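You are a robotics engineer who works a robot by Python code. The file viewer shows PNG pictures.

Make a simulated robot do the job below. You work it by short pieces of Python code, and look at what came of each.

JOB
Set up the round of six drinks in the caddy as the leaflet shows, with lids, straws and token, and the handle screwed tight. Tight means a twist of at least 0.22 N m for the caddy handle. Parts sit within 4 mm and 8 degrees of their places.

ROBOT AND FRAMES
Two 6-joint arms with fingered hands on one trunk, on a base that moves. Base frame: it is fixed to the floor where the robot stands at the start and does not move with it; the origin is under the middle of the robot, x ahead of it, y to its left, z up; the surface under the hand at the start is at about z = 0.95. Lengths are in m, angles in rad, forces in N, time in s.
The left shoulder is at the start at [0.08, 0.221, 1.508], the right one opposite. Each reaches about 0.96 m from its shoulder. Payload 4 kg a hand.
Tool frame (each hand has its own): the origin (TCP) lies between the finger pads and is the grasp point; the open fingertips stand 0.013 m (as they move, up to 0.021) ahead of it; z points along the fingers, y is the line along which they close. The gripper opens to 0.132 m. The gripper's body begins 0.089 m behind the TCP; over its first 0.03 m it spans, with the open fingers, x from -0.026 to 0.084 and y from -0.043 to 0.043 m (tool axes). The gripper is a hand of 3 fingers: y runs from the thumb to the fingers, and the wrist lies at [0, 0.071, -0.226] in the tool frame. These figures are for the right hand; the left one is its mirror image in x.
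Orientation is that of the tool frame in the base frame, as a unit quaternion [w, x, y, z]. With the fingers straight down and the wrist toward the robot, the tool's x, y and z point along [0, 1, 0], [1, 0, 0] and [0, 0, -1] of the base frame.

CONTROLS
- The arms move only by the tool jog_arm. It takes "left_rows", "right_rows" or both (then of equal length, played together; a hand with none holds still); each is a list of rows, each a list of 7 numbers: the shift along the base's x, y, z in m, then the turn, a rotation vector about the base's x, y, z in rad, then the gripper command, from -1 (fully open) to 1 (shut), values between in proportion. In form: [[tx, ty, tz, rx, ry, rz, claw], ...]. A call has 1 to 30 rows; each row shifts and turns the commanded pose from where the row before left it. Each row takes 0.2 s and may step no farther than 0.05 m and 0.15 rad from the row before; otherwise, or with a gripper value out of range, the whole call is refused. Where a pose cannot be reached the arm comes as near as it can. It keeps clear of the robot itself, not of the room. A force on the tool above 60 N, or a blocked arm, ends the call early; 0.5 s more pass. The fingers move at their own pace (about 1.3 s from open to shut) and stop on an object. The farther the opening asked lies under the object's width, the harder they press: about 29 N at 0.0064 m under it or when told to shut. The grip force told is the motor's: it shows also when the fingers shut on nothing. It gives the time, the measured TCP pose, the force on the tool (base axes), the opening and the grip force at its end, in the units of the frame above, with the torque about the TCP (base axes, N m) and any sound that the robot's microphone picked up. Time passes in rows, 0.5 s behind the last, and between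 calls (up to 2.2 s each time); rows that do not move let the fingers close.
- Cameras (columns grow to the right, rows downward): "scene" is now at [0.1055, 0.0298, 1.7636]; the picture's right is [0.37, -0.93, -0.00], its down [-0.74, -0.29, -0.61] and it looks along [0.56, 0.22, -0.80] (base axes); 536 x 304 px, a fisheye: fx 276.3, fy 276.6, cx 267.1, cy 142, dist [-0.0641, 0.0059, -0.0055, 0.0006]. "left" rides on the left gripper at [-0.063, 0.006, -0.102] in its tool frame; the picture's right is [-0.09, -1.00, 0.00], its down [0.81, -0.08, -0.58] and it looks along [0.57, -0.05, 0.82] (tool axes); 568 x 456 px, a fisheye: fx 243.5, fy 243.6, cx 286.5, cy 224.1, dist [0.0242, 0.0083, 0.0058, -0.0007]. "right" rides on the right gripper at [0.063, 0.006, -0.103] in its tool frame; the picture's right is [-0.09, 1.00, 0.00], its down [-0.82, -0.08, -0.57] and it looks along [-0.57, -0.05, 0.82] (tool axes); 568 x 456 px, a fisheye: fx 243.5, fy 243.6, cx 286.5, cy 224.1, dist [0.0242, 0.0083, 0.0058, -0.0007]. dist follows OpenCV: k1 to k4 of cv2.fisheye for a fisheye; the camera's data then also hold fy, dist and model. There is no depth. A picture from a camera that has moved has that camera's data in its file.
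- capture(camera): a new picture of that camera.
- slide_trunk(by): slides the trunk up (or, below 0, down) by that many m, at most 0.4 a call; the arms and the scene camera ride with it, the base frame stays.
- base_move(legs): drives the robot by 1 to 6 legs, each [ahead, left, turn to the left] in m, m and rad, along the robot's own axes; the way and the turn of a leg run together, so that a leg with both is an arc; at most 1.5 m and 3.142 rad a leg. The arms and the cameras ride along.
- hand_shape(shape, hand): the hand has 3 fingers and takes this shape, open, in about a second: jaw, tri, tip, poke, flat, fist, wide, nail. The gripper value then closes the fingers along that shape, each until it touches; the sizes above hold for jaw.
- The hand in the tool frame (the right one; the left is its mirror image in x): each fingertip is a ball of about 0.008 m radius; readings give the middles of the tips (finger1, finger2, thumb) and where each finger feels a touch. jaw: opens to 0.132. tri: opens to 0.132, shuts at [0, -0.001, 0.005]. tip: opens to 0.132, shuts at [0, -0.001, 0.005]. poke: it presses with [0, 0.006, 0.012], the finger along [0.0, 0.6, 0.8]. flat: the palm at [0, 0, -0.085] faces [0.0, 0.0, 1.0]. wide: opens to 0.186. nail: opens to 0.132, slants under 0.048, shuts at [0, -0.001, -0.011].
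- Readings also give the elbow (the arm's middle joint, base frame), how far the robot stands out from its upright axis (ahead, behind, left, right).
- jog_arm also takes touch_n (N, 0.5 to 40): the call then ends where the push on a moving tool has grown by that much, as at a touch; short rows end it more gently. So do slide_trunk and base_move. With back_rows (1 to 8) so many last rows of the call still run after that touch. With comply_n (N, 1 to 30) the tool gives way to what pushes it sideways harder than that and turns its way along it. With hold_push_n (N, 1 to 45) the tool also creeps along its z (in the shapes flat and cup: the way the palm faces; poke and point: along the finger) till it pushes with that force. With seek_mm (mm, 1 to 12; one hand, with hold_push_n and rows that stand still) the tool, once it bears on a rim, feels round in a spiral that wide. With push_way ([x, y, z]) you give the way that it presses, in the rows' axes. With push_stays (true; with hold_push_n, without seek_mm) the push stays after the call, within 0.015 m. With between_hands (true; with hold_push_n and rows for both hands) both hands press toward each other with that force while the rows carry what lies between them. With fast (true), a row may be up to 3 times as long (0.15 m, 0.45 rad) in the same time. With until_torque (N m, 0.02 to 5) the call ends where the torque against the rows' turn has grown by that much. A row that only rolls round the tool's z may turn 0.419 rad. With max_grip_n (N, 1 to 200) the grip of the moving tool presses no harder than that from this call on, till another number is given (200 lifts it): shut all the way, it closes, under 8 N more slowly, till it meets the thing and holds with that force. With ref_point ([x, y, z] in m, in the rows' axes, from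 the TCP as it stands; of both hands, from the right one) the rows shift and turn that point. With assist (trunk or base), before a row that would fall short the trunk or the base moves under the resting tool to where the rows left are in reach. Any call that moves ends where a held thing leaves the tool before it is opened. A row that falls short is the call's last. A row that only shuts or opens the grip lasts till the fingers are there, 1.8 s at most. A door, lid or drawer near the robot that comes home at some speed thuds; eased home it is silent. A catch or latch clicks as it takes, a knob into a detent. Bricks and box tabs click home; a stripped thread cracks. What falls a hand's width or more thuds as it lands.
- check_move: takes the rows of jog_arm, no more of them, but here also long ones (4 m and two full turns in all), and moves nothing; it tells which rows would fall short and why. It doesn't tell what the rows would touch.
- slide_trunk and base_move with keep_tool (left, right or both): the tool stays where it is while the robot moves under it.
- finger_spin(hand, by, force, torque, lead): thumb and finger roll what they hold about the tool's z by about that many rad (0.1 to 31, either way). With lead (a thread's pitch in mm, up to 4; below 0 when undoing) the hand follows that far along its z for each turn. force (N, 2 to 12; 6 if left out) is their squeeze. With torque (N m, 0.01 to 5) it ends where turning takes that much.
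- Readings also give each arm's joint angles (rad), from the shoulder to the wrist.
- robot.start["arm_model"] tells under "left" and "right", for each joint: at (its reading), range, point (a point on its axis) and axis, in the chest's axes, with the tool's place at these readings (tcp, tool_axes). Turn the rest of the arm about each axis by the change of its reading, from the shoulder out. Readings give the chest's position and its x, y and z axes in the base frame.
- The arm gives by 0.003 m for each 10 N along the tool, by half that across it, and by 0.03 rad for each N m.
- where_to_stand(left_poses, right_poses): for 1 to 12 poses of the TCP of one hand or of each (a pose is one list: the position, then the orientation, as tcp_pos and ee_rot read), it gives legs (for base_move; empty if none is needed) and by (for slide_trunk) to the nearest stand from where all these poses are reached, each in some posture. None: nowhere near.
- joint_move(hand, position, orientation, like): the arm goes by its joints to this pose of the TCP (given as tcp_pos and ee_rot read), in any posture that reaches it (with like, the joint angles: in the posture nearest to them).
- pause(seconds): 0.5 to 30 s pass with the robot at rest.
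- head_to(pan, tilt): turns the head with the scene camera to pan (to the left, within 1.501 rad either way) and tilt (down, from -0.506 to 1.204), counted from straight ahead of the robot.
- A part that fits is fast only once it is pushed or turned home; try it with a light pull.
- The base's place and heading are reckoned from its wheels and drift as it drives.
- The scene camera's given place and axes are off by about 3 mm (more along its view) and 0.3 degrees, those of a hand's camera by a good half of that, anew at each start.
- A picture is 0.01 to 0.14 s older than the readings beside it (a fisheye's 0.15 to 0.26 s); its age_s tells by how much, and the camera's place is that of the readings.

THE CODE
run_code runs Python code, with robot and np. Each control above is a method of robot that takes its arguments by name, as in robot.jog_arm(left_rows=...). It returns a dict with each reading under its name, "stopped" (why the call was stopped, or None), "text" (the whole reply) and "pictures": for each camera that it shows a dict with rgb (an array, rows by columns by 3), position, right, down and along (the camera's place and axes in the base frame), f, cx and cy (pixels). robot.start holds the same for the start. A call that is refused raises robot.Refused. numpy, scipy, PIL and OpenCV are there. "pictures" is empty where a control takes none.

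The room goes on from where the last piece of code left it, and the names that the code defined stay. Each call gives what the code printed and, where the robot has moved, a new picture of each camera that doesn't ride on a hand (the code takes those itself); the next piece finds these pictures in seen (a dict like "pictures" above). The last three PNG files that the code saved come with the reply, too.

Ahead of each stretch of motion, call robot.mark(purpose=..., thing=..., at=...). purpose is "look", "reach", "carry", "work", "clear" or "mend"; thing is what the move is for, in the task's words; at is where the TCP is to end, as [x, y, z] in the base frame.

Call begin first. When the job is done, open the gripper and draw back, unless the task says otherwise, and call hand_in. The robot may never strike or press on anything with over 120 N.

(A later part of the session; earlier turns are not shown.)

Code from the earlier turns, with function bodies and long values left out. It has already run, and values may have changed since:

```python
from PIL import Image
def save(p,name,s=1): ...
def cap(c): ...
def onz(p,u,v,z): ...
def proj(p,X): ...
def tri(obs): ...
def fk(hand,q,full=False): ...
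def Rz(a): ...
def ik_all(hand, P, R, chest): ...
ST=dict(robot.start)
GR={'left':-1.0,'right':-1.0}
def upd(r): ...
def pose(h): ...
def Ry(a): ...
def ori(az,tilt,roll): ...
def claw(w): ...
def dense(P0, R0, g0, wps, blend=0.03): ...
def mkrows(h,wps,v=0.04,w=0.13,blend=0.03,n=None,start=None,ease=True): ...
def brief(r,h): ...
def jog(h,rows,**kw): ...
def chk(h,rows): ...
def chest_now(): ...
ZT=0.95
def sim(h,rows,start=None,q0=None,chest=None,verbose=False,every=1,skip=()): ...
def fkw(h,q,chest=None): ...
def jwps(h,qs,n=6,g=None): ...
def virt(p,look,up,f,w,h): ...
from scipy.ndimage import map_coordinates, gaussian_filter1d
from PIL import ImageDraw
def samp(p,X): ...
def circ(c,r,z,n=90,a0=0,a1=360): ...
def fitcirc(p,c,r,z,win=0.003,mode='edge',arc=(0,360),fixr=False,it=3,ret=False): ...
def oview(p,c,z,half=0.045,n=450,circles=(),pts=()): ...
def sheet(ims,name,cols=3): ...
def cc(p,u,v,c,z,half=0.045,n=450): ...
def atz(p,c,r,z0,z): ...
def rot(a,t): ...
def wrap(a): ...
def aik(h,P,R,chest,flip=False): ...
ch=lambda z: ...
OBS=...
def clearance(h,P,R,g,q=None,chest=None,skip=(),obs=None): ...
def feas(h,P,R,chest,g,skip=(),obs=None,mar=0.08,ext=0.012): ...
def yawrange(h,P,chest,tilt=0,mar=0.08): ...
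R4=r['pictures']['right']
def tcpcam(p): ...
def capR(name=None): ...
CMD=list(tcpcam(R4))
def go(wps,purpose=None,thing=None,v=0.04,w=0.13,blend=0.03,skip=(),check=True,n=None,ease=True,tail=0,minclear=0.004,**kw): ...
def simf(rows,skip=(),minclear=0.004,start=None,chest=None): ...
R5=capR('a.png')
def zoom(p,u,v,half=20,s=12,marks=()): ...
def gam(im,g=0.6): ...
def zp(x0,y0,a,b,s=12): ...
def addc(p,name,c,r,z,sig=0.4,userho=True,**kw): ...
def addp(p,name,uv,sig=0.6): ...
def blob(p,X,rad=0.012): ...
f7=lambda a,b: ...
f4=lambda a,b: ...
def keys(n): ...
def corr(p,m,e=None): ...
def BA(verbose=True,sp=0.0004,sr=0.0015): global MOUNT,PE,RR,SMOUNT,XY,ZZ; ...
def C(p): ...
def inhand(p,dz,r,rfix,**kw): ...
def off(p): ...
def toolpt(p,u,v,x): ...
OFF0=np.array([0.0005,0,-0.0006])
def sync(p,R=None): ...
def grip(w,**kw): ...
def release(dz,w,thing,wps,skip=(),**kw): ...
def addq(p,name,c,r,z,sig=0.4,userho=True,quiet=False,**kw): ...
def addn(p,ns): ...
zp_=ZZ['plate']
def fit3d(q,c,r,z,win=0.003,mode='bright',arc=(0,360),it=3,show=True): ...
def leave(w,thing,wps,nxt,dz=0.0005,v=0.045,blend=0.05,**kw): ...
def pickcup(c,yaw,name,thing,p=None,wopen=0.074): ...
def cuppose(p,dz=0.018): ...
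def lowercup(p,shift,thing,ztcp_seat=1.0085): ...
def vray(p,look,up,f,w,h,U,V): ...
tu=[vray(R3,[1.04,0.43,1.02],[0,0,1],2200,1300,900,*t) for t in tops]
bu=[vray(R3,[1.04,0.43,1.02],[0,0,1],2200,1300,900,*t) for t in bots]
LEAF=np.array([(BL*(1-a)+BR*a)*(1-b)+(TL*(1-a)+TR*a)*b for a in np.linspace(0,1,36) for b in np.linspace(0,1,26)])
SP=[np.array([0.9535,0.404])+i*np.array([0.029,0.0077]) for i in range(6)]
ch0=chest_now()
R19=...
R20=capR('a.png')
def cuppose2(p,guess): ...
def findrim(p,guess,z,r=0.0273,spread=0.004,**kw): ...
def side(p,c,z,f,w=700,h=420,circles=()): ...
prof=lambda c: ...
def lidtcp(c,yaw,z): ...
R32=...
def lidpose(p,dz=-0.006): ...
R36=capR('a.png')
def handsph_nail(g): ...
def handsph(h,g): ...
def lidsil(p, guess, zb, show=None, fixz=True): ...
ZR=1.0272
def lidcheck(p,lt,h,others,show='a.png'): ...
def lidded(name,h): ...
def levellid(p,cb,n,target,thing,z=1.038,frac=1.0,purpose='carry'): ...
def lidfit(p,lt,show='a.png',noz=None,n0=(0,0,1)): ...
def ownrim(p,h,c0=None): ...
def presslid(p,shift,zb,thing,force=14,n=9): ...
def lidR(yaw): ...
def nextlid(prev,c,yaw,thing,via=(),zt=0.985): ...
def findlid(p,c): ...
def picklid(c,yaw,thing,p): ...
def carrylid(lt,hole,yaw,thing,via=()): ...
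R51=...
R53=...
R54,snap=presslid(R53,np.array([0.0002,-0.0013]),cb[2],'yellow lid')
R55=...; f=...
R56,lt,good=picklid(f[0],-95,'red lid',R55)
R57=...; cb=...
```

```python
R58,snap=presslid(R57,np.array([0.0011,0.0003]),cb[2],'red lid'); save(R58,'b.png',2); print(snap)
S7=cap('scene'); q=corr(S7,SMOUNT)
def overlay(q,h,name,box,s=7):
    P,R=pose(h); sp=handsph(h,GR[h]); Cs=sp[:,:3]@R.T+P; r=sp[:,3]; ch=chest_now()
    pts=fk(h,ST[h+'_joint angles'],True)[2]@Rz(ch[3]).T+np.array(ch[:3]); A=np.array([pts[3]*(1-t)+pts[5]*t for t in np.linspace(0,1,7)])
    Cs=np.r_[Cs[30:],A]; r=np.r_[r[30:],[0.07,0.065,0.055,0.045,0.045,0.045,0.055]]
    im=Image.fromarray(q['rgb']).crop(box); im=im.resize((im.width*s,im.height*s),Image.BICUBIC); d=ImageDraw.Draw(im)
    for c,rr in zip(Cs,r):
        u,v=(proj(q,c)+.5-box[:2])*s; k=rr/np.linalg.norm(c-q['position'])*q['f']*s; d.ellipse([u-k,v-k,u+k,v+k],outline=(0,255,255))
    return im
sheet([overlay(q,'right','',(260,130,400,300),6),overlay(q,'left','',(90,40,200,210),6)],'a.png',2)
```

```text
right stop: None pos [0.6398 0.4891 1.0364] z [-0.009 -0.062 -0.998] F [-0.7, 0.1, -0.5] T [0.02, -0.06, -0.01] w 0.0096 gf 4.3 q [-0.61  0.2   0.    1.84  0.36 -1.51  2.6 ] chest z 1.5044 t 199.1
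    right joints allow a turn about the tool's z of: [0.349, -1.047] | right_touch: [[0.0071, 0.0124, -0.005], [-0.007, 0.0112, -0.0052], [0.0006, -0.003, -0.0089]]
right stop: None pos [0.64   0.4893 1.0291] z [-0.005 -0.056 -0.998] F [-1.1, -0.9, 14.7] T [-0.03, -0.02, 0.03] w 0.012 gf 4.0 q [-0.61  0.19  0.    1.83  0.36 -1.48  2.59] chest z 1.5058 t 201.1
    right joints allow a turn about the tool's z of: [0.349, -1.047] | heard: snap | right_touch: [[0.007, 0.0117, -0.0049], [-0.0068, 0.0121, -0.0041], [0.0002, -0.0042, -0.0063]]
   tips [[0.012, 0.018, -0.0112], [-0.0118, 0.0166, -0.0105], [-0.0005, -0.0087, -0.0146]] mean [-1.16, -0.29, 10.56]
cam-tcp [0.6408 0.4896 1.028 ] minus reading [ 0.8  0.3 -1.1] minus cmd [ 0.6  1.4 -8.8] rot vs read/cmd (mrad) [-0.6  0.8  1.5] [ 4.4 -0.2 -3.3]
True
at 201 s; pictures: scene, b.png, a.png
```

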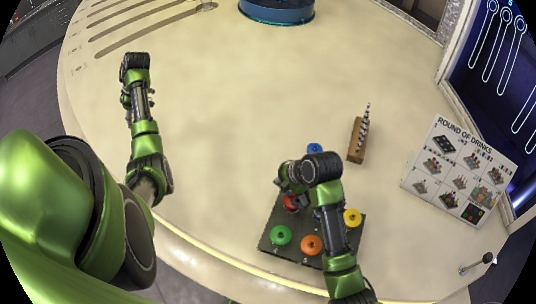

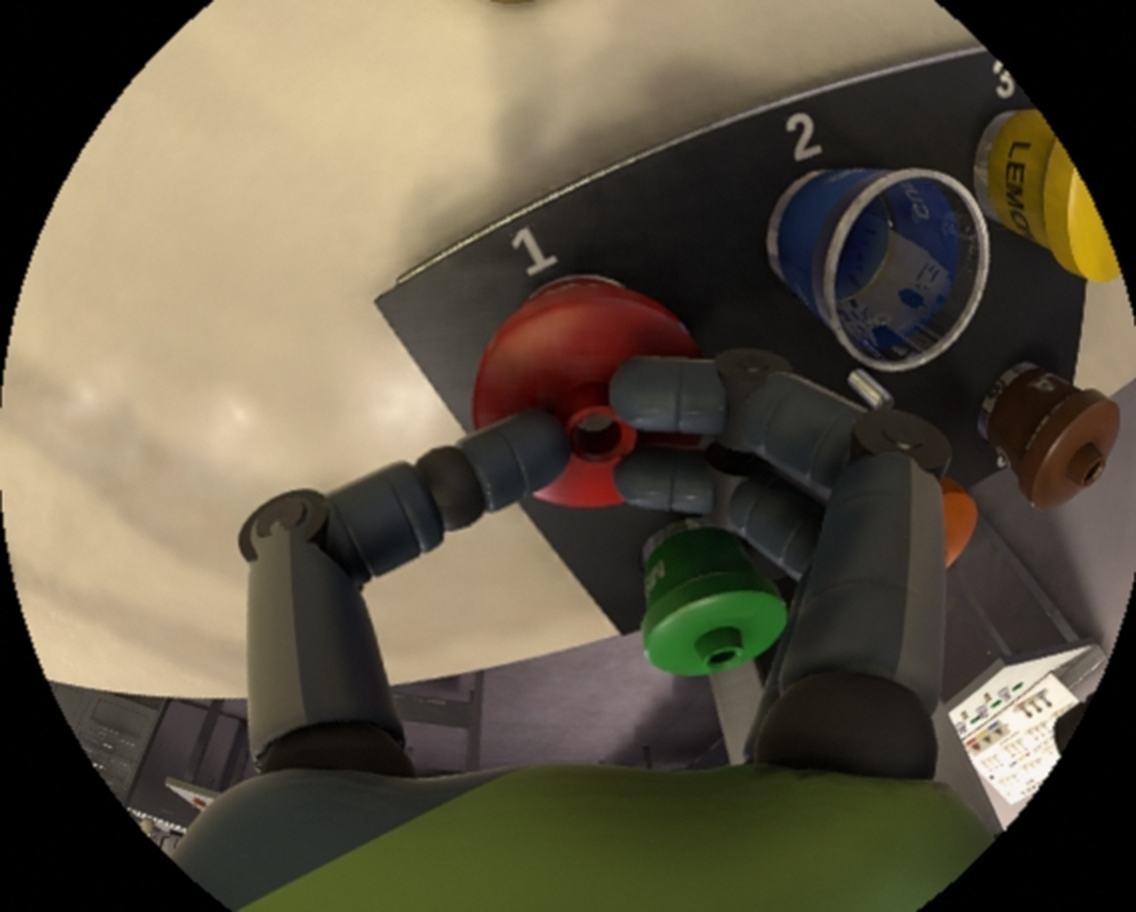

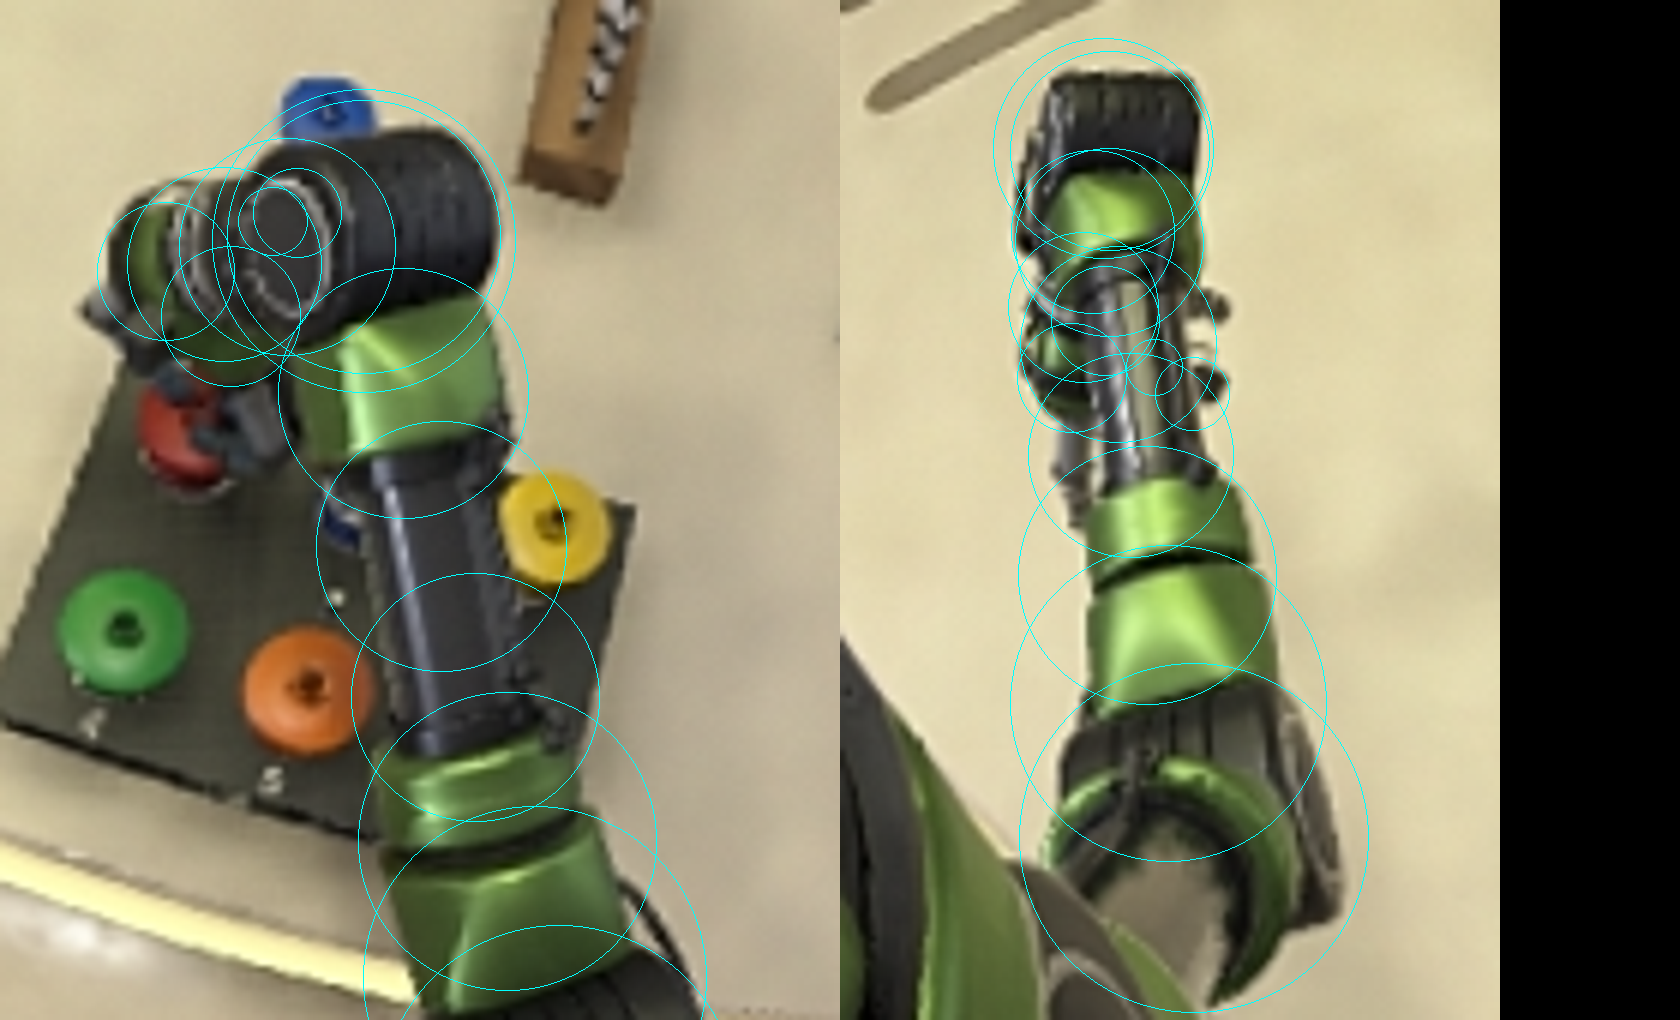

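```python
lidded('red',1)
_hs2=handsph
def handsph(h,g):
    s=_hs2(h,g); s[-3,3]=0.034; s[-2,3]=0.036; s[30:32,3]=0.028; return s
def clearance(h,P,R,g,q=None,chest=None,skip=(),obs=None):
    s=handsph(h,g); C_=s[:,:3]@R.T+P; r=s[:,3]
    if q is not None:
        pts=fk(h,q,True)[2]@Rz(chest[3]).T+np.array(chest[:3])
        A=np.array([pts[3]*(1-t)+pts[5]*t for t in np.linspace(0,1,9)]); C_=np.r_[C_,A]; r=np.r_[r,[0.068,0.06,0.052,0.042,0.034,0.034,0.036,0.044,0.05]]
    out={'table':np.where((C_[:,:2]@[0.95,0.31])+r>0.50,C_[:,2]-r-ZT,1).min(),'leaf':(np.linalg.norm(C_[:,None]-LEAF[None],axis=-1).min(1)-r).min()}
    for n,o in (OBS if obs is None else obs).items():
        if n in skip: continue
        dh=np.hypot(C_[:,0]-o[0],C_[:,1]-o[1])-o[2]; dz=C_[:,2]-o[3]
        out[n]=(np.where((dh>0)&(dz>0),np.hypot(dh,dz),np.maximum(dh,dz))-r).min()
    return out
NM={1:'red',2:'blue',3:'yellow',4:'green',5:'orange',6:'cola'}
shape0=ST['right_shape']; ST['right_shape']='jaw'
base={k:v for k,v in OBS.items() if not k.startswith('s')}
for h in range(1,7): base[NM[h]]=(*XY['H%d'%h],0.031,1.031); base[NM[h]+'_n']=(*XY['H%d'%h],0.01,1.04)
order=[1,2,4,3,5,6]
for cz in (1.49,1.45):
    chest=(ch0[0],ch0[1],cz,ch0[3]); print('chest',cz)
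    for k,h in enumerate(order):
        ob=dict(base)
        for j in order[:k]: ob['st%d'%j]=(*XY['H%d'%j],0.005,1.093)
        for j in range(k+1,6): ob['s%d'%j]=(*SP[j],0.005,1.092)
        pk={};pl={}
        for az in range(-30,110,10):
            R=ori(az,90,-90)
            f=feas('right',np.r_[SP[k],1.074]-0.004*R[:,2],R,chest,claw(0.026),obs=ob,ext=0.015)
            if f and f[0]>0.006: pk[az]=int(f[0]*1000)
            f=[feas('right',np.r_[XY['H%d'%h],z]-0.004*R[:,2],R,chest,claw(0.02),obs=ob) for z in (1.076,1.12,1.18)]
            if all(f) and f[0][0]>0.004: pl[az]=(int(f[0][0]*1000),round(float(min(abs(x[1][0][5]) for x in f)),1))
        print(' straw',k,'pick',pk,'\n     hole',h,pl)
    print(' blue lid',yawrange('right',[*XY['Lblue'],0.958],chest),'H2',yawrange('right',[*XY['H2'],1.07],chest))
ST['right_shape']=shape0
```

```text
chest 1.49
 straw 0 pick {-30: 7, 20: 18, 30: 17, 40: 14, 50: 10, 60: 7} 
     hole 1 {30: (8, 0.2), 40: (5, 0.6), 80: (5, 1.7)}
 straw 1 pick {-30: 7, -20: 10, -10: 14, 10: 9, 20: 21, 30: 17, 40: 14, 50: 10} 
     hole 2 {10: (8, 0.2), 20: (8, 0.2), 30: (8, 0.6), 40: (5, 0.9), 60: (6, 1.5), 70: (12, 1.7)}
 straw 2 pick {-10: 14, 0: 16, 10: 21, 20: 21, 30: 17, 40: 14} 
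     hole 4 {40: (17, 0.1), 50: (17, 0.6), 60: (14, 1.0), 70: (12, 1.3), 80: (5, 1.6)}
 straw 3 pick {-20: 10, 0: 17, 10: 21, 20: 21, 30: 17} 
     hole 3 {10: (8, 0.2), 20: (8, 0.7), 30: (8, 1.1), 40: (15, 1.4), 50: (17, 1.6), 60: (17, 1.8)}
 straw 4 pick {0: 10, 10: 21, 20: 21} 
     hole 5 {30: (17, 0.1), 40: (17, 0.7), 50: (17, 1.2), 60: (15, 1.6), 70: (12, 1.8)}
 straw 5 pick {} 
     hole 6 {20: (17, 0.4), 30: (17, 1.2), 40: (17, 1.7), 50: (17, 1.9)}
 blue lid (-130, -110) H2 (-120, -70)
chest 1.45
 straw 0 pick {20: 14, 30: 17, 40: 14, 50: 10, 60: 7} 
     hole 1 {10: (8, 0.4), 20: (8, 0.2), 30: (8, 0.2), 40: (5, 0.6), 80: (5, 1.7)}
 straw 1 pick {-10: 9, 20: 21, 30: 17, 40: 14, 50: 10, 60: 7} 
     hole 2 {10: (8, 0.2), 20: (8, 0.2), 30: (8, 0.6), 40: (5, 0.9), 60: (6, 1.5), 70: (12, 1.7)}
 straw 2 pick {0: 7, 10: 16, 20: 21, 30: 17, 40: 14, 50: 10} 
     hole 4 {40: (17, 0.1), 50: (17, 0.6), 60: (14, 1.0), 70: (12, 1.3), 80: (5, 1.6)}
 straw 3 pick {-30: 7, -20: 8, -10: 14, 0: 17, 10: 21, 20: 21, 30: 17, 40: 14} 
     hole 3 {10: (8, 0.2), 20: (8, 0.7), 30: (8, 1.1), 40: (15, 1.4), 50: (17, 1.6), 60: (17, 1.8)}
 straw 4 pick {-20: 10, 10: 12, 20: 21, 30: 17} 
     hole 5 {60: (15, 1.6), 70: (12, 1.8)}
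 straw 5 pick {0: 8, 10: 22, 20: 46} 
     hole 6 {50: (17, 1.9)}
 blue lid (-130, -90) H2 (-120, -80)
at 201 s; pictures: none, as the robot has not moved
```

```python
R59,f=nextlid('red lid',XY['Lblue'],-112,'blue lid',zt=1.03)
if R59 is not None:
    robot.mark(purpose='reach',thing='blue lid',at=[float(CMD[0][0]),float(CMD[0][1]),0.985])
    r=upd(robot.slide_trunk(by=-0.045)); brief(r,'right'); CMD[0]=CMD[0]-[0,0,0.045]; print(ST['left_tcp_pos'])
    R59=capR('a.png'); f=findlid(R59,XY['Lblue'])
```

```text
10 rows; joint margin 0.38  ext 0.024 elbow z 1.15 dq 0.21 {'red': (0.017, 0), 'red_n': (0.014, 0)}
right stop: None pos [0.639  0.4877 1.0331] z [-0.011 -0.062 -0.998] F [-0.8, 0.6, -0.1] T [0.01, 0.02, 0.02] w 0.0295 gf 0.1 q [-0.61  0.2   0.    1.84  0.36 -1.49  2.59] chest z 1.505 t 202.2
    right joints allow a turn about the tool's z of: [0.349, -1.047]
right stop: None pos [0.8908 0.5431 1.0315] z [-0.029 -0.055 -0.998] F [0.0, 1.2, -0.2] T [0.02, 0.03, -0.03] w 0.0299 gf 0.1 q [-0.39  0.82  0.    0.81  0.36 -1.1   2.52] chest z 1.5053 t 205.4
    right joints allow a turn about the tool's z of: [0.349, -0.524]
cam-tcp [0.8907 0.5431 1.0308] minus reading [-0.1 -0.  -0.7] minus cmd [ 0.6 -2.   0.2] rot vs read/cmd (mrad) [ 2.  -0.8 -0.5] [3.3 5.5 3. ]
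lid (array([0.8855, 0.5417]), np.float64(0.030311337010799275), np.float64(0.00023567684363328192)) (array([0.8854, 0.5418]), np.float64(0.007822418691529151), np.float64(2.9155268195618818e-05))
right stop: None pos [0.8897 0.5434 0.9868] z [-0.029 -0.055 -0.998] F [-0.3, -0.7, -0.6] T [0.06, 0.0, 0.04] w 0.0299 gf 0.2 q [-0.39  0.82  0.    0.81  0.36 -1.1   2.52] chest z 1.4603 t 206.6
[0.5668, 1.0929, 1.0719]
cam-tcp [0.8909 0.5429 0.9864] minus reading [ 1.2 -0.5 -0.4] minus cmd [ 0.8 -2.2  0.8] rot vs read/cmd (mrad) [ 2.7 -1.1 -0.5] [3.9 5.2 3.1]
lid (array([0.886 , 0.5419]), np.float64(0.030443365486038734), np.float64(0.00023533169207684036)) (array([0.8862, 0.5418]), np.float64(0.0077600966713158685), np.float64(3.466995832986878e-05))
at 207 s; pictures: scene, a.png
```

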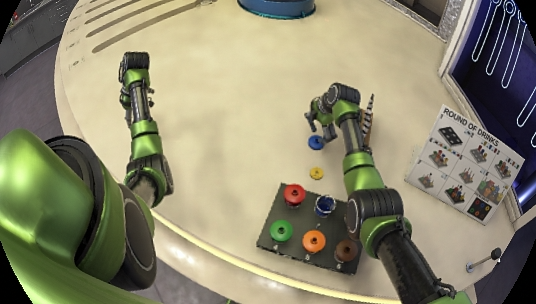

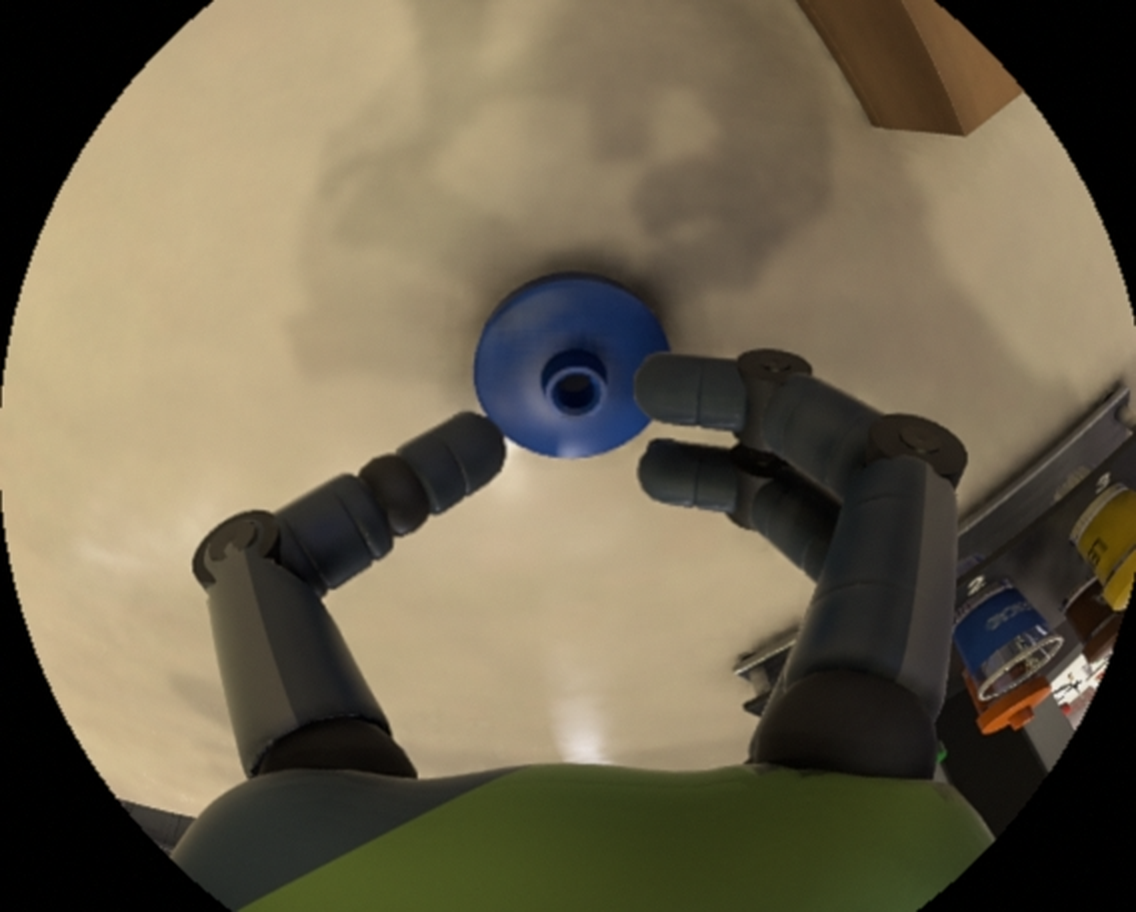

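```python
R60,lt,good=picklid(f[0],-112,'blue lid',R59); print(good)
if good:
    carrylid(lt,XY['H2'],-108,'blue lid')
    R61=capR('c.png'); cb,n,t,im=lidfit(R61,lt-[0,0.001,0]); g=ownrim(R61,2); print('shift',((g-cb[:2])*1e3).round(1))
    for k in ('n2','n3'): print(k,((blob(C(R61),blob(C(R61),[*XY[k],zp_]))[:2]-XY[k])*1e3).round(1))
```

```text
5 rows; joint margin 0.49  ext 0.018 elbow z 1.24 dq 0.03 {}
right stop: None pos [0.8851 0.5446 0.961 ] z [-0.025 -0.054 -0.998] F [0.9, -0.2, 2.7] T [0.02, 0.02, 0.01] w 0.03 gf 0.2 q [-0.4   0.83  0.    0.74  0.37 -1.02  2.49] chest z 1.4603 t 207.9
    right joints allow a turn about the tool's z of: [0.349, -0.349] | right_touch: [-, -, [0.001, -0.0225, -0.0016]]
right stop: None pos [0.8867 0.5431 0.9591] z [-0.029 -0.054 -0.998] F [-0.8, 0.1, 2.5] T [-0.02, 0.01, 0.03] w 0.0109 gf 4.5 q [-0.4   0.83  0.    0.73  0.38 -1.02  2.49] chest z 1.4602 t 210.4
    right joints allow a turn about the tool's z of: [0.349, -0.349] | right_touch: [[0.0069, 0.0132, -0.0056], [-0.006, 0.0114, -0.0073], [0.0007, -0.0038, -0.0082]]
   tips [[0.0123, 0.0181, -0.0105], [-0.0119, 0.0162, -0.0111], [0.0, -0.0101, -0.0131]] [0.12, -0.08, 2.78]
cam-tcp [0.887  0.5435 0.9581] minus reading [ 0.3  0.4 -1. ] minus cmd [ 0.1 -1.7 -2.5] rot vs read/cmd (mrad) [-1.6 -0.1  1.5] [1.6 5.8 2.6]
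lid bottom centre [0.8858 0.5357 0.9511] r 0.0300 res 0.00015 in tool [1.8 7.3 7.5]
True
15 rows; joint margin 0.29  ext 0.025 elbow z 1.10 dq 0.18 {'blue': (0.023, 11)}
right stop: None pos [0.6642 0.4017 1.0511] z [-0.019 -0.06  -0.998] F [0.4, -0.5, 0.4] T [-0.03, 0.01, 0.02] w 0.0094 gf 4.5 q [-0.44  0.15  0.    2.1   0.33 -1.69  2.71] chest z 1.4611 t 214.2
    right joints allow a turn about the tool's z of: [0.349, -0.698] | right_touch: [[0.0074, 0.0116, -0.0047], [-0.0059, 0.0098, -0.0057], [0.0002, -0.003, -0.0092]]
cam-tcp [0.6641 0.4011 1.0498] minus reading [-0.1 -0.6 -1.3] minus cmd [-0.1  1.1 -0.2] rot vs read/cmd (mrad) [-0.7 -0.9 -1.9] [-2.3 -0.1  0.7]
lid bottom [0.6642 0.395  1.0427] in tool [2.  5.3 7.4] lean deg [ 1.5 -1.1] lean in tool [1.9 4.2] res 0.00022 noz px [297.8 214.2]
own rim [0.6657 0.3939] [1.3 0.7] res 0.00007
shift [ 1.5 -1.1]
n2 [0.  1.4]
n3 [1.2 1.9]
at 214 s; pictures: scene, c.png, a.png
```

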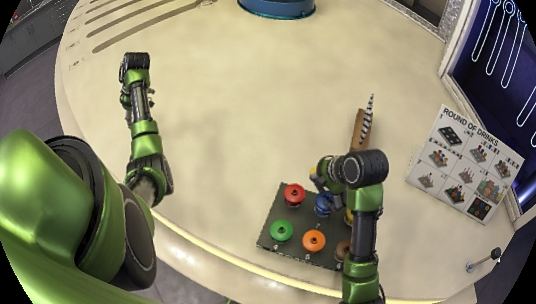

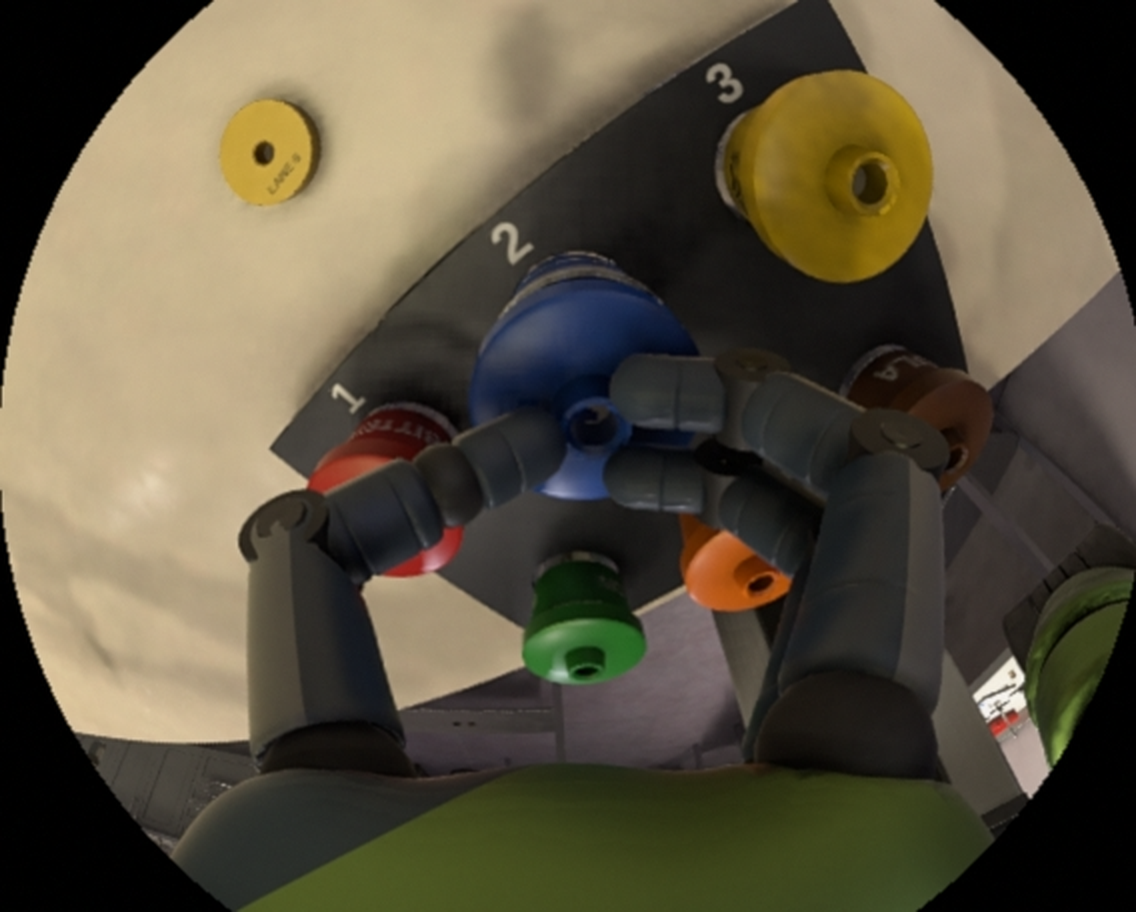

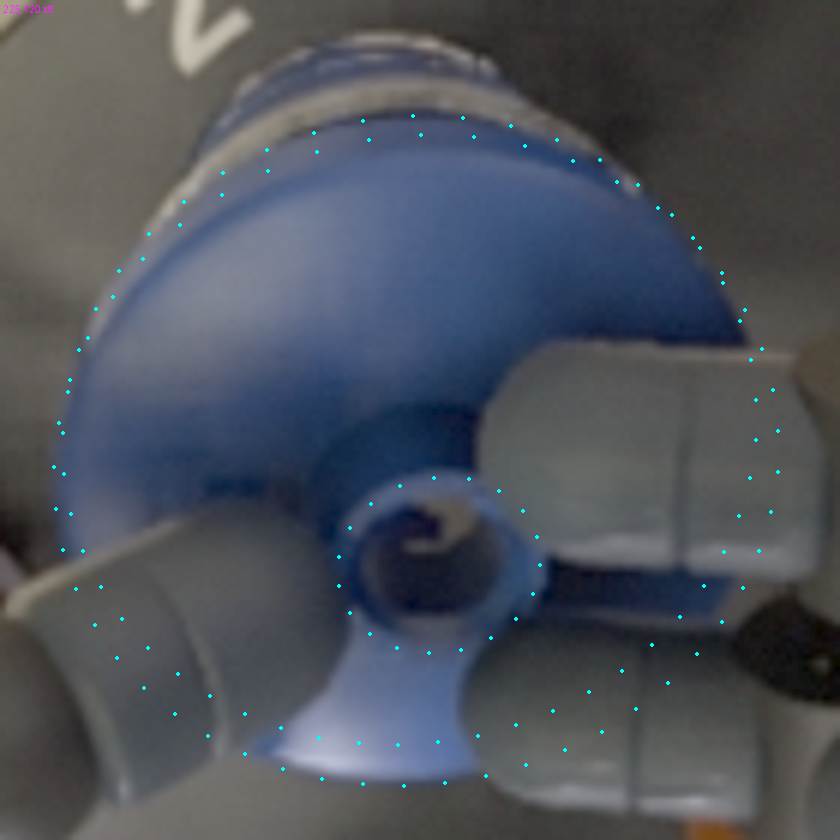

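```python
R62,snap=presslid(R61,np.array([0.0012,-0.0008]),cb[2],'blue lid'); save(R62,'b.png',2); print(snap)
lidded('blue',2)
tops5=[(371,174),(470,160),(561,147)]; bots5=[(385,603),(479,574),(566,547),(646,520),(719,497),(788,473)]
q5=corr(R5,MOUNT,PE.get(id(R5)))
for k,(a,b) in enumerate(tops5): print('top',k,tri([(C(R4),*tu[k]),(q5,*vray(q5,[1.04,0.43,1.02],[0,0,1],2000,1300,800,a,b))]))
for k,(a,b) in enumerate(bots5): print('bot',k,tri([(C(R4),*bu[k]),(q5,*vray(q5,[1.04,0.43,1.02],[0,0,1],2000,1300,800,a,b))]))
print(onz(C(R32),14,147,0.987),onz(C(R36),22,142,0.987),onz(C(R19),105,317,0.987),onz(C(R20),90,380,0.987))
```

```text
right stop: None pos [0.6649 0.3998 1.0369] z [-0.019 -0.06  -0.998] F [-0.9, -0.3, 0.5] T [0.0, -0.02, -0.01] w 0.0096 gf 4.1 q [-0.44  0.13  0.    2.09  0.33 -1.65  2.7 ] chest z 1.4611 t 215.7
    right joints allow a turn about the tool's z of: [0.349, -0.698] | right_touch: [[0.0073, 0.0131, -0.0045], [-0.0064, 0.0108, -0.0062], [0.0, -0.0029, -0.01]]
right stop: None pos [0.6655 0.4011 1.0297] z [-0.015 -0.058 -0.998] F [-1.3, -0.7, 12.2] T [-0.04, 0.02, -0.02] w 0.0116 gf 4.1 q [-0.44  0.12  0.    2.07  0.32 -1.62  2.68] chest z 1.46 t 217.6
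    right joints allow a turn about the tool's z of: [0.349, -0.873] | heard: snap | right_touch: [[0.0064, 0.0141, -0.0052], [-0.007, 0.0102, -0.0038], [-0.0008, -0.0046, -0.007]]
   tips [[0.0121, 0.0192, -0.0118], [-0.0117, 0.0148, -0.0107], [0.0006, -0.0092, -0.015]] mean [-1.08, -0.66, 10.45]
cam-tcp [0.6651 0.4003 1.0282] minus reading [-0.4 -0.8 -1.5] minus cmd [-0.3  1.1 -9.1] rot vs read/cmd (mrad) [-1.4  0.5 -1.2] [-1.6 -3.  -0.5]
True
top 0 (array([0.9518, 0.4059, 1.0919]), [array([0.1, 0.2]), array([-0.3, -0.1])])
top 1 (array([0.9811, 0.4146, 1.0919]), [array([0.1, 0.2]), array([-0.2, -0.1])])
top 2 (array([1.0091, 0.4205, 1.0924]), [array([0.1, 0.2]), array([-0.2, -0.1])])
bot 0 (array([0.953 , 0.4088, 0.9849]), [array([0.2, 0.4]), array([-0.5, -0.2])])
bot 1 (array([0.9805, 0.4128, 0.9862]), [array([0.2, 0.4]), array([-0.4, -0.2])])
bot 2 (array([1.0108, 0.4228, 0.9851]), [array([0.2, 0.3]), array([-0.4, -0.2])])
bot 3 (array([1.0398, 0.4303, 0.9856]), [array([0.1, 0.3]), array([-0.3, -0.2])])
bot 4 (array([1.0694, 0.4393, 0.9849]), [array([0.1, 0.4]), array([-0.4, -0.3])])
bot 5 (array([1.0963, 0.4439, 0.9867]), [array([0.1, 0.4]), array([-0.3, -0.3])])
[0.9497 0.4059 0.987 ] [0.9513 0.4059 0.987 ] [1.1038 0.4758 0.987 ] [1.095  0.4465 0.987 ]
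at 218 s; pictures: scene, b.png
```

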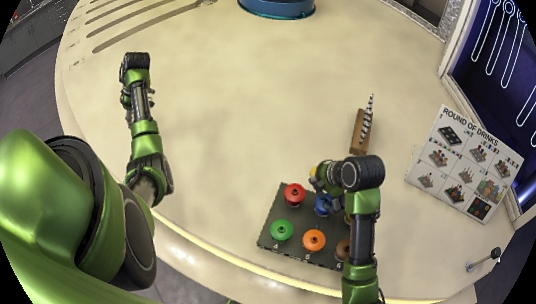

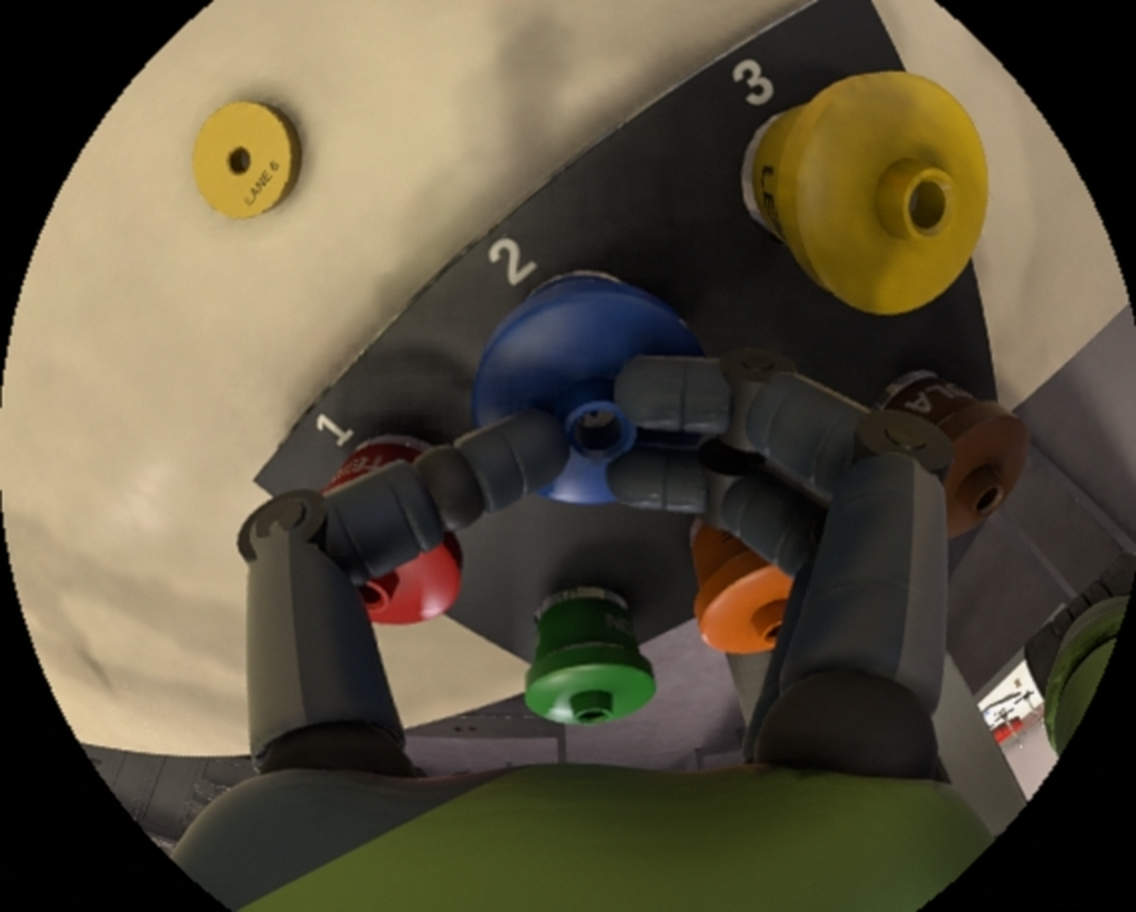

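```python
SP=[np.array([0.952,0.4065])+i*np.array([0.029,0.0078]) for i in range(6)]
for i in range(6): OBS['s%d'%i]=(*SP[i],0.005,1.092)
p0=CMD[0].copy(); g=GR['right']
robot.mark(purpose='clear',thing='blue lid',at=[float(p0[0]),float(p0[1]),1.08])
rows=[[0,0,0.005,0,0,0,g],[0,0,0.002,0,0,0,claw(0.03)],[0,0,0.002,0,0,0,claw(0.03)],[0,0,0.02,0,0,0,claw(0.03)],[0,0,0.025,0,0,0,claw(0.03)]]
jog('right',rows); CMD[0]=p0+[0,0,0.054]
r=upd(robot.hand_shape(shape='jaw',hand='right')); GR['right']=-1.0
RS=ori(28,90,-90); ZS=1.074
pre=np.r_[SP[0],ZS]-0.036*RS[:,2]-OFF0
wps=[([0.76,0.385,1.105],ori(25,40,-108),claw(0.07)),(pre-0.04*RS[:,2]+[0,0,0.02],ori(28,82,-92),claw(0.028)),(pre,RS,claw(0.028))]
go(wps,'reach','straw',v=0.04,blend=0.04,tail=2)
R63=capR('a.png'); print(ST['right_fingertips'])
```

```text
right stop: None pos [0.6656 0.3985 1.0762] z [-0.018 -0.062 -0.998] F [-0.3, 0.4, 0.6] T [-0.03, -0.02, 0.02] w 0.0302 gf 0.1 q [-0.44  0.19  0.    2.14  0.33 -1.76  2.73] chest z 1.4607 t 219.1
    right joints allow a turn about the tool's z of: [0.349, -0.524]
18 rows; joint margin 0.28  ext 0.149 elbow z 1.08 dq 0.25 {'s0': (0.025, 15)}
right stop: None pos [0.9184 0.389  1.0744] z [ 0.883  0.469 -0.004] F [-0.2, 0.0, -1.1] T [0.02, 0.0, 0.0] w 0.029 gf 0.1 q [-0.04  0.09  0.    1.54  1.52 -0.9   0.09] chest z 1.4595 t 223.9
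    right joints allow a turn about the tool's z of: [1.222, -4.363]
cam-tcp [0.9187 0.3896 1.0749] minus reading [0.3 0.6 0.5] minus cmd [-1.  -0.   0.3] rot vs read/cmd (mrad) [ 0.9 -0.9 -0.3] [-0.1  3.2 -0.8]
[[0.0129, 0.0213, 0.0046], [-0.012, 0.0222, 0.0055], [0.0002, -0.0241, 0.0045]]
at 224 s; pictures: scene, a.png
```

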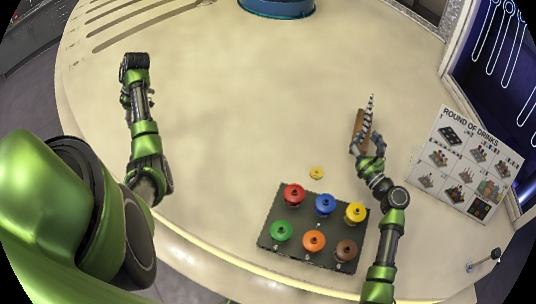

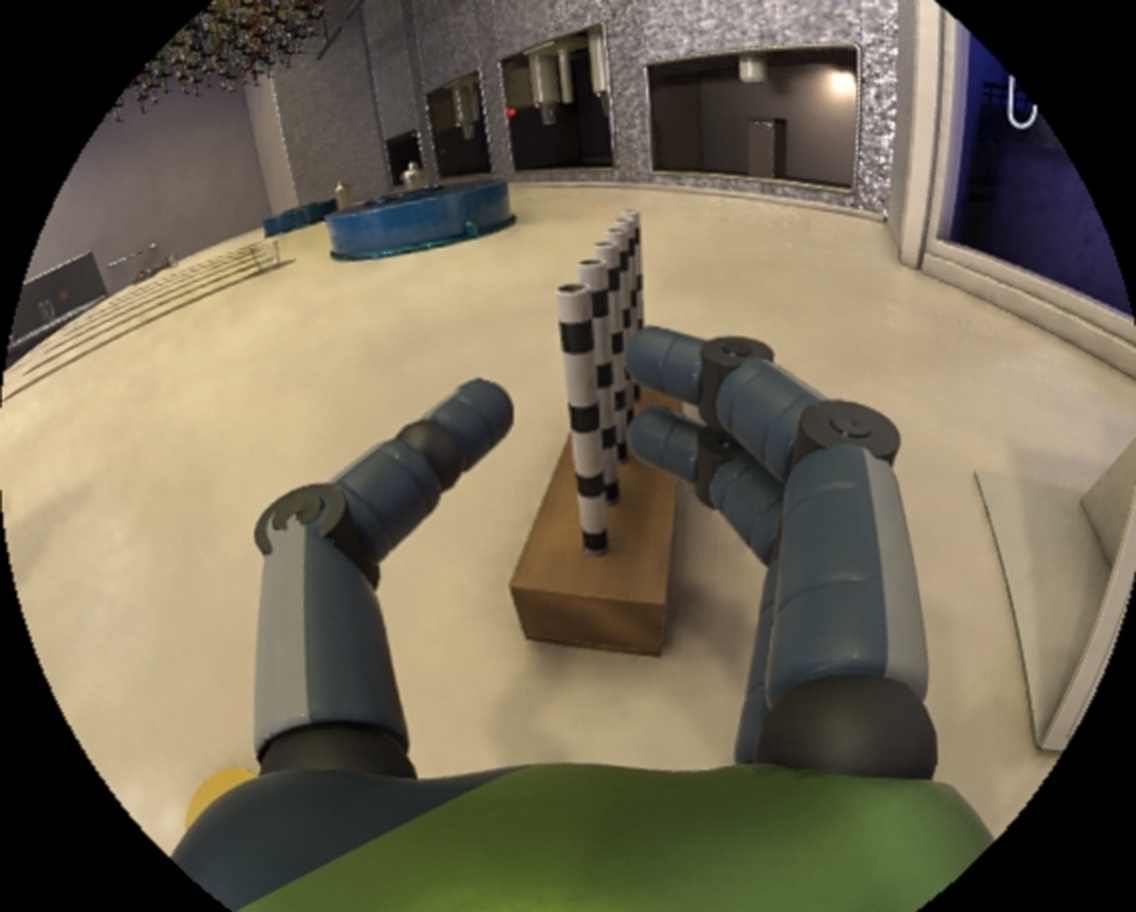

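```python
RSW=0.004
def sframe(q,top,ax):
    v=q['position']-top; e1=v-(v@ax)*ax; e1/=np.linalg.norm(e1); return e1,np.cross(ax,e1)
def unwrap(q,top,ax,s,t,r=RSW):
    e1,e2=sframe(q,top,ax); S,T=np.meshgrid(s,t,indexing='ij'); d=np.sqrt(np.clip(r*r-T*T,0,None))
    X=top+S[...,None]*ax+T[...,None]*e2+d[...,None]*e1; return X,samp(q,X)
ax=np.array([0,0,-1.]); ims=[]
for q,top in ((C(R63),np.r_[SP[0],1.092]),(q5,np.r_[0.9518,0.4059,1.092]),(q5,np.r_[0.9811,0.4146,1.092])):
    s=np.arange(-0.01,0.12,0.0002); X,I=unwrap(q,top,ax,s,np.arange(-0.012,0.012,0.0002)); ims.append(Image.fromarray(np.clip(I,0,255).astype(np.uint8)))
    g=np.gradient(gaussian_filter1d(I[:,54:66].mean((1,2)),2))
    from scipy.signal import find_peaks
    print((s[find_peaks(-g,height=2)[0]]*1e3).round(1),(s[find_peaks(g,height=2)[0]]*1e3).round(1))
sheet([i.resize((180,975)) for i in ims],'a.png')
zoom(R63,293,210,80,6).save('b.png')
```

```text
[-6.6 -3.2  5.  33.8 63.2 91.8] [ -4.8  15.2  44.   72.6 101.4]
[-1.8  0.8  9.  37.4 65.8 94.2] [ 18.4  47.   75.  107. ]
[-1.6  9.4 37.8 66.  94.4] [ 18.8  47.   75.2 107. ]
at 224 s; pictures: a.png, b.png
```

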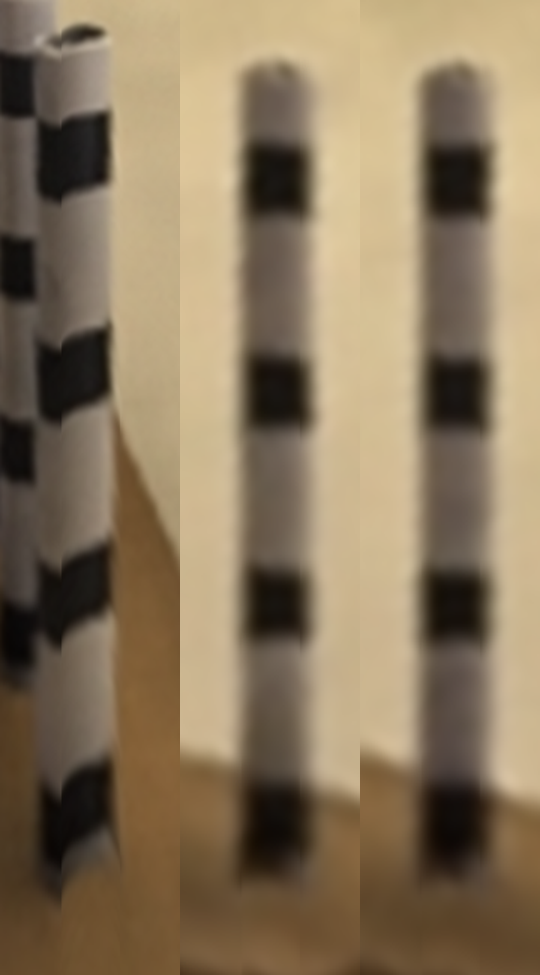

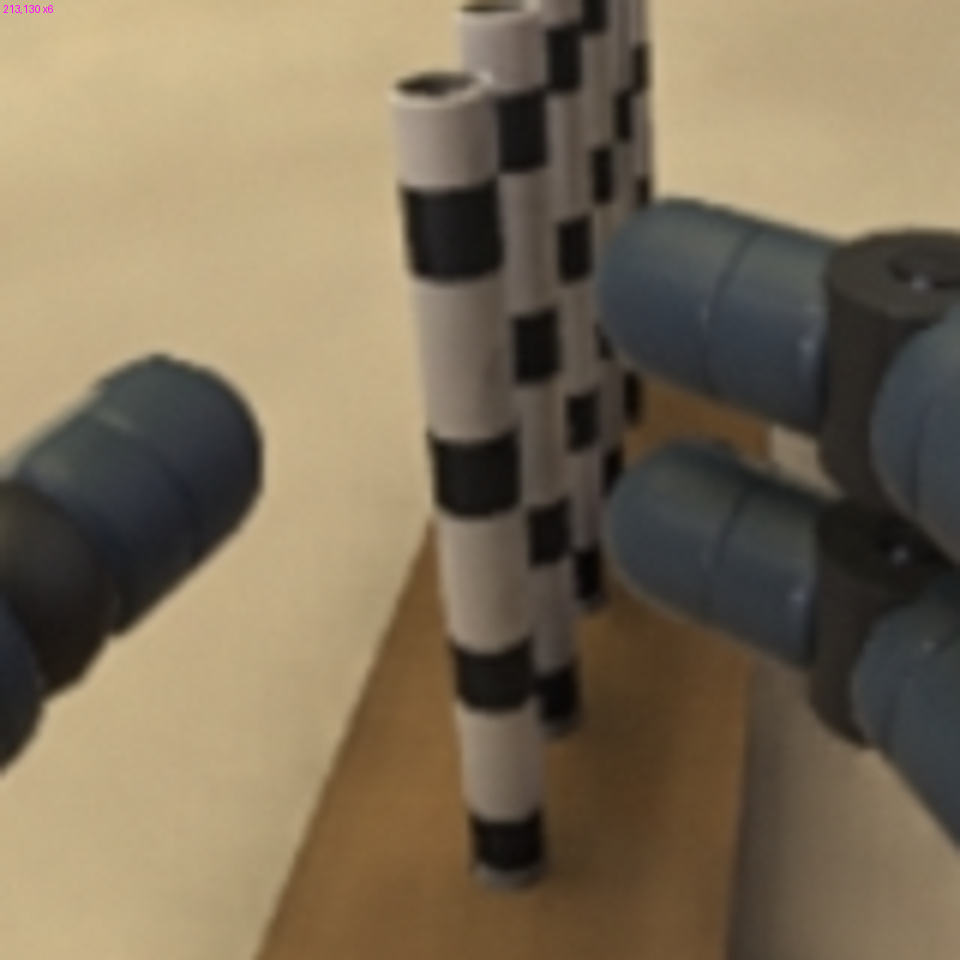

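```python
import inspect
print(CMD, GR, OFF0)
print(OBS)
print(SP)
print(ST.keys() if isinstance(ST,dict) else ST)
save(R63['rgb'],'a.png') if False else None
```

```text
[array([0.9197, 0.3896, 1.0746]), array([[ 0.    ,  0.4695,  0.8829],
       [ 0.    , -0.8829,  0.4695],
       [ 1.    ,  0.    , -0.    ]])] {'left': -1.0, 'right': 0.5757575757575757} [ 0.0005  0.     -0.0006]
{'handle': (0.765, -0.198, 0.02, 1.112), 's0': (np.float64(0.952), np.float64(0.4065), 0.005, 1.092), 's1': (np.float64(0.981), np.float64(0.41429999999999995), 0.005, 1.092), 's2': (np.float64(1.01), np.float64(0.4221), 0.005, 1.092), 's3': (np.float64(1.039), np.float64(0.42989999999999995), 0.005, 1.092), 's4': (np.float64(1.068), np.float64(0.4377), 0.005, 1.092), 's5': (np.float64(1.097), np.float64(0.44549999999999995), 0.005, 1.092), 'red': (np.float64(0.6402003996177493), np.float64(0.4822067523526577), 0.031, 1.032), 'blue': (np.float64(0.6644560502706172), np.float64(0.39323683045376157), 0.031, 1.032), 'yellow': (np.float64(0.6891519041809852), np.float64(0.30421427451869587), 0.031, 1.032), 'green': (np.float64(0.5287831743525696), np.float64(0.45155040225861603), 0.031, 1.032), 'cola': (np.float64(0.5775412384121626), np.float64(0.2742190235963495), 0.031, 1.032), 'orange': (np.float64(0.5523812918851799), np.float64(0.3625952531610685), 0.031, 1.032), 'orange_n': (np.float64(0.5523812918851799), np.float64(0.3625952531610685), 0.01, 1.04), 'green_n': (np.float64(0.5287831743525696), np.float64(0.45155040225861603), 0.01, 1.04), 'cola_n': (np.float64(0.5775412384121626), np.float64(0.2742190235963495), 0.01, 1.04), 'yellow_n': (np.float64(0.6891519041809852), np.float64(0.30421427451869587), 0.01, 1.04), 'red_n': (np.float64(0.6402003996177493), np.float64(0.4822067523526577), 0.01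, 1.04), 'blue_n': (np.float64(0.6644560502706172), np.float64(0.39323683045376157), 0.01, 1.04)}
[array([0.952 , 0.4065]), array([0.981 , 0.4143]), array([1.01  , 0.4221]), array([1.039 , 0.4299]), array([1.068 , 0.4377]), array([1.097 , 0.4455])]
dict_keys(['stopped', 'text', 'clock', 'left_tcp_pos', 'left_ee_rot', 'left_force', 'left_torque', 'left_width', 'left_grasp_force', 'left_shape', 'left_fingertips', 'left_joint angles', 'left_elbow', 'right_tcp_pos', 'right_ee_rot', 'right_force', 'right_torque', 'right_width', 'right_grasp_force', 'right_shape', 'right_fingertips', 'right_joint angles', 'right_elbow', 'trunk travel left (down, up)', 'robot x, y, heading', 'stands out', 'chest position', 'chest axes', 'head pan, tilt', 'pictures', 'arm_model', "right joints allow a turn about the tool's z of", 'left_mean force', 'right_mean force', 'right_touch', 'stopped in row 5 (right hand)', 'stopped in row 10 (right hand)', 'stopped in row 6 (right hand)', 'stopped in row 11 (right hand)', 'heard'])
at 224 s; pictures: none, as the robot has not moved
```

```python
save(R63,'a.png',2)
```

```text
at 224 s; pictures: a.png
```

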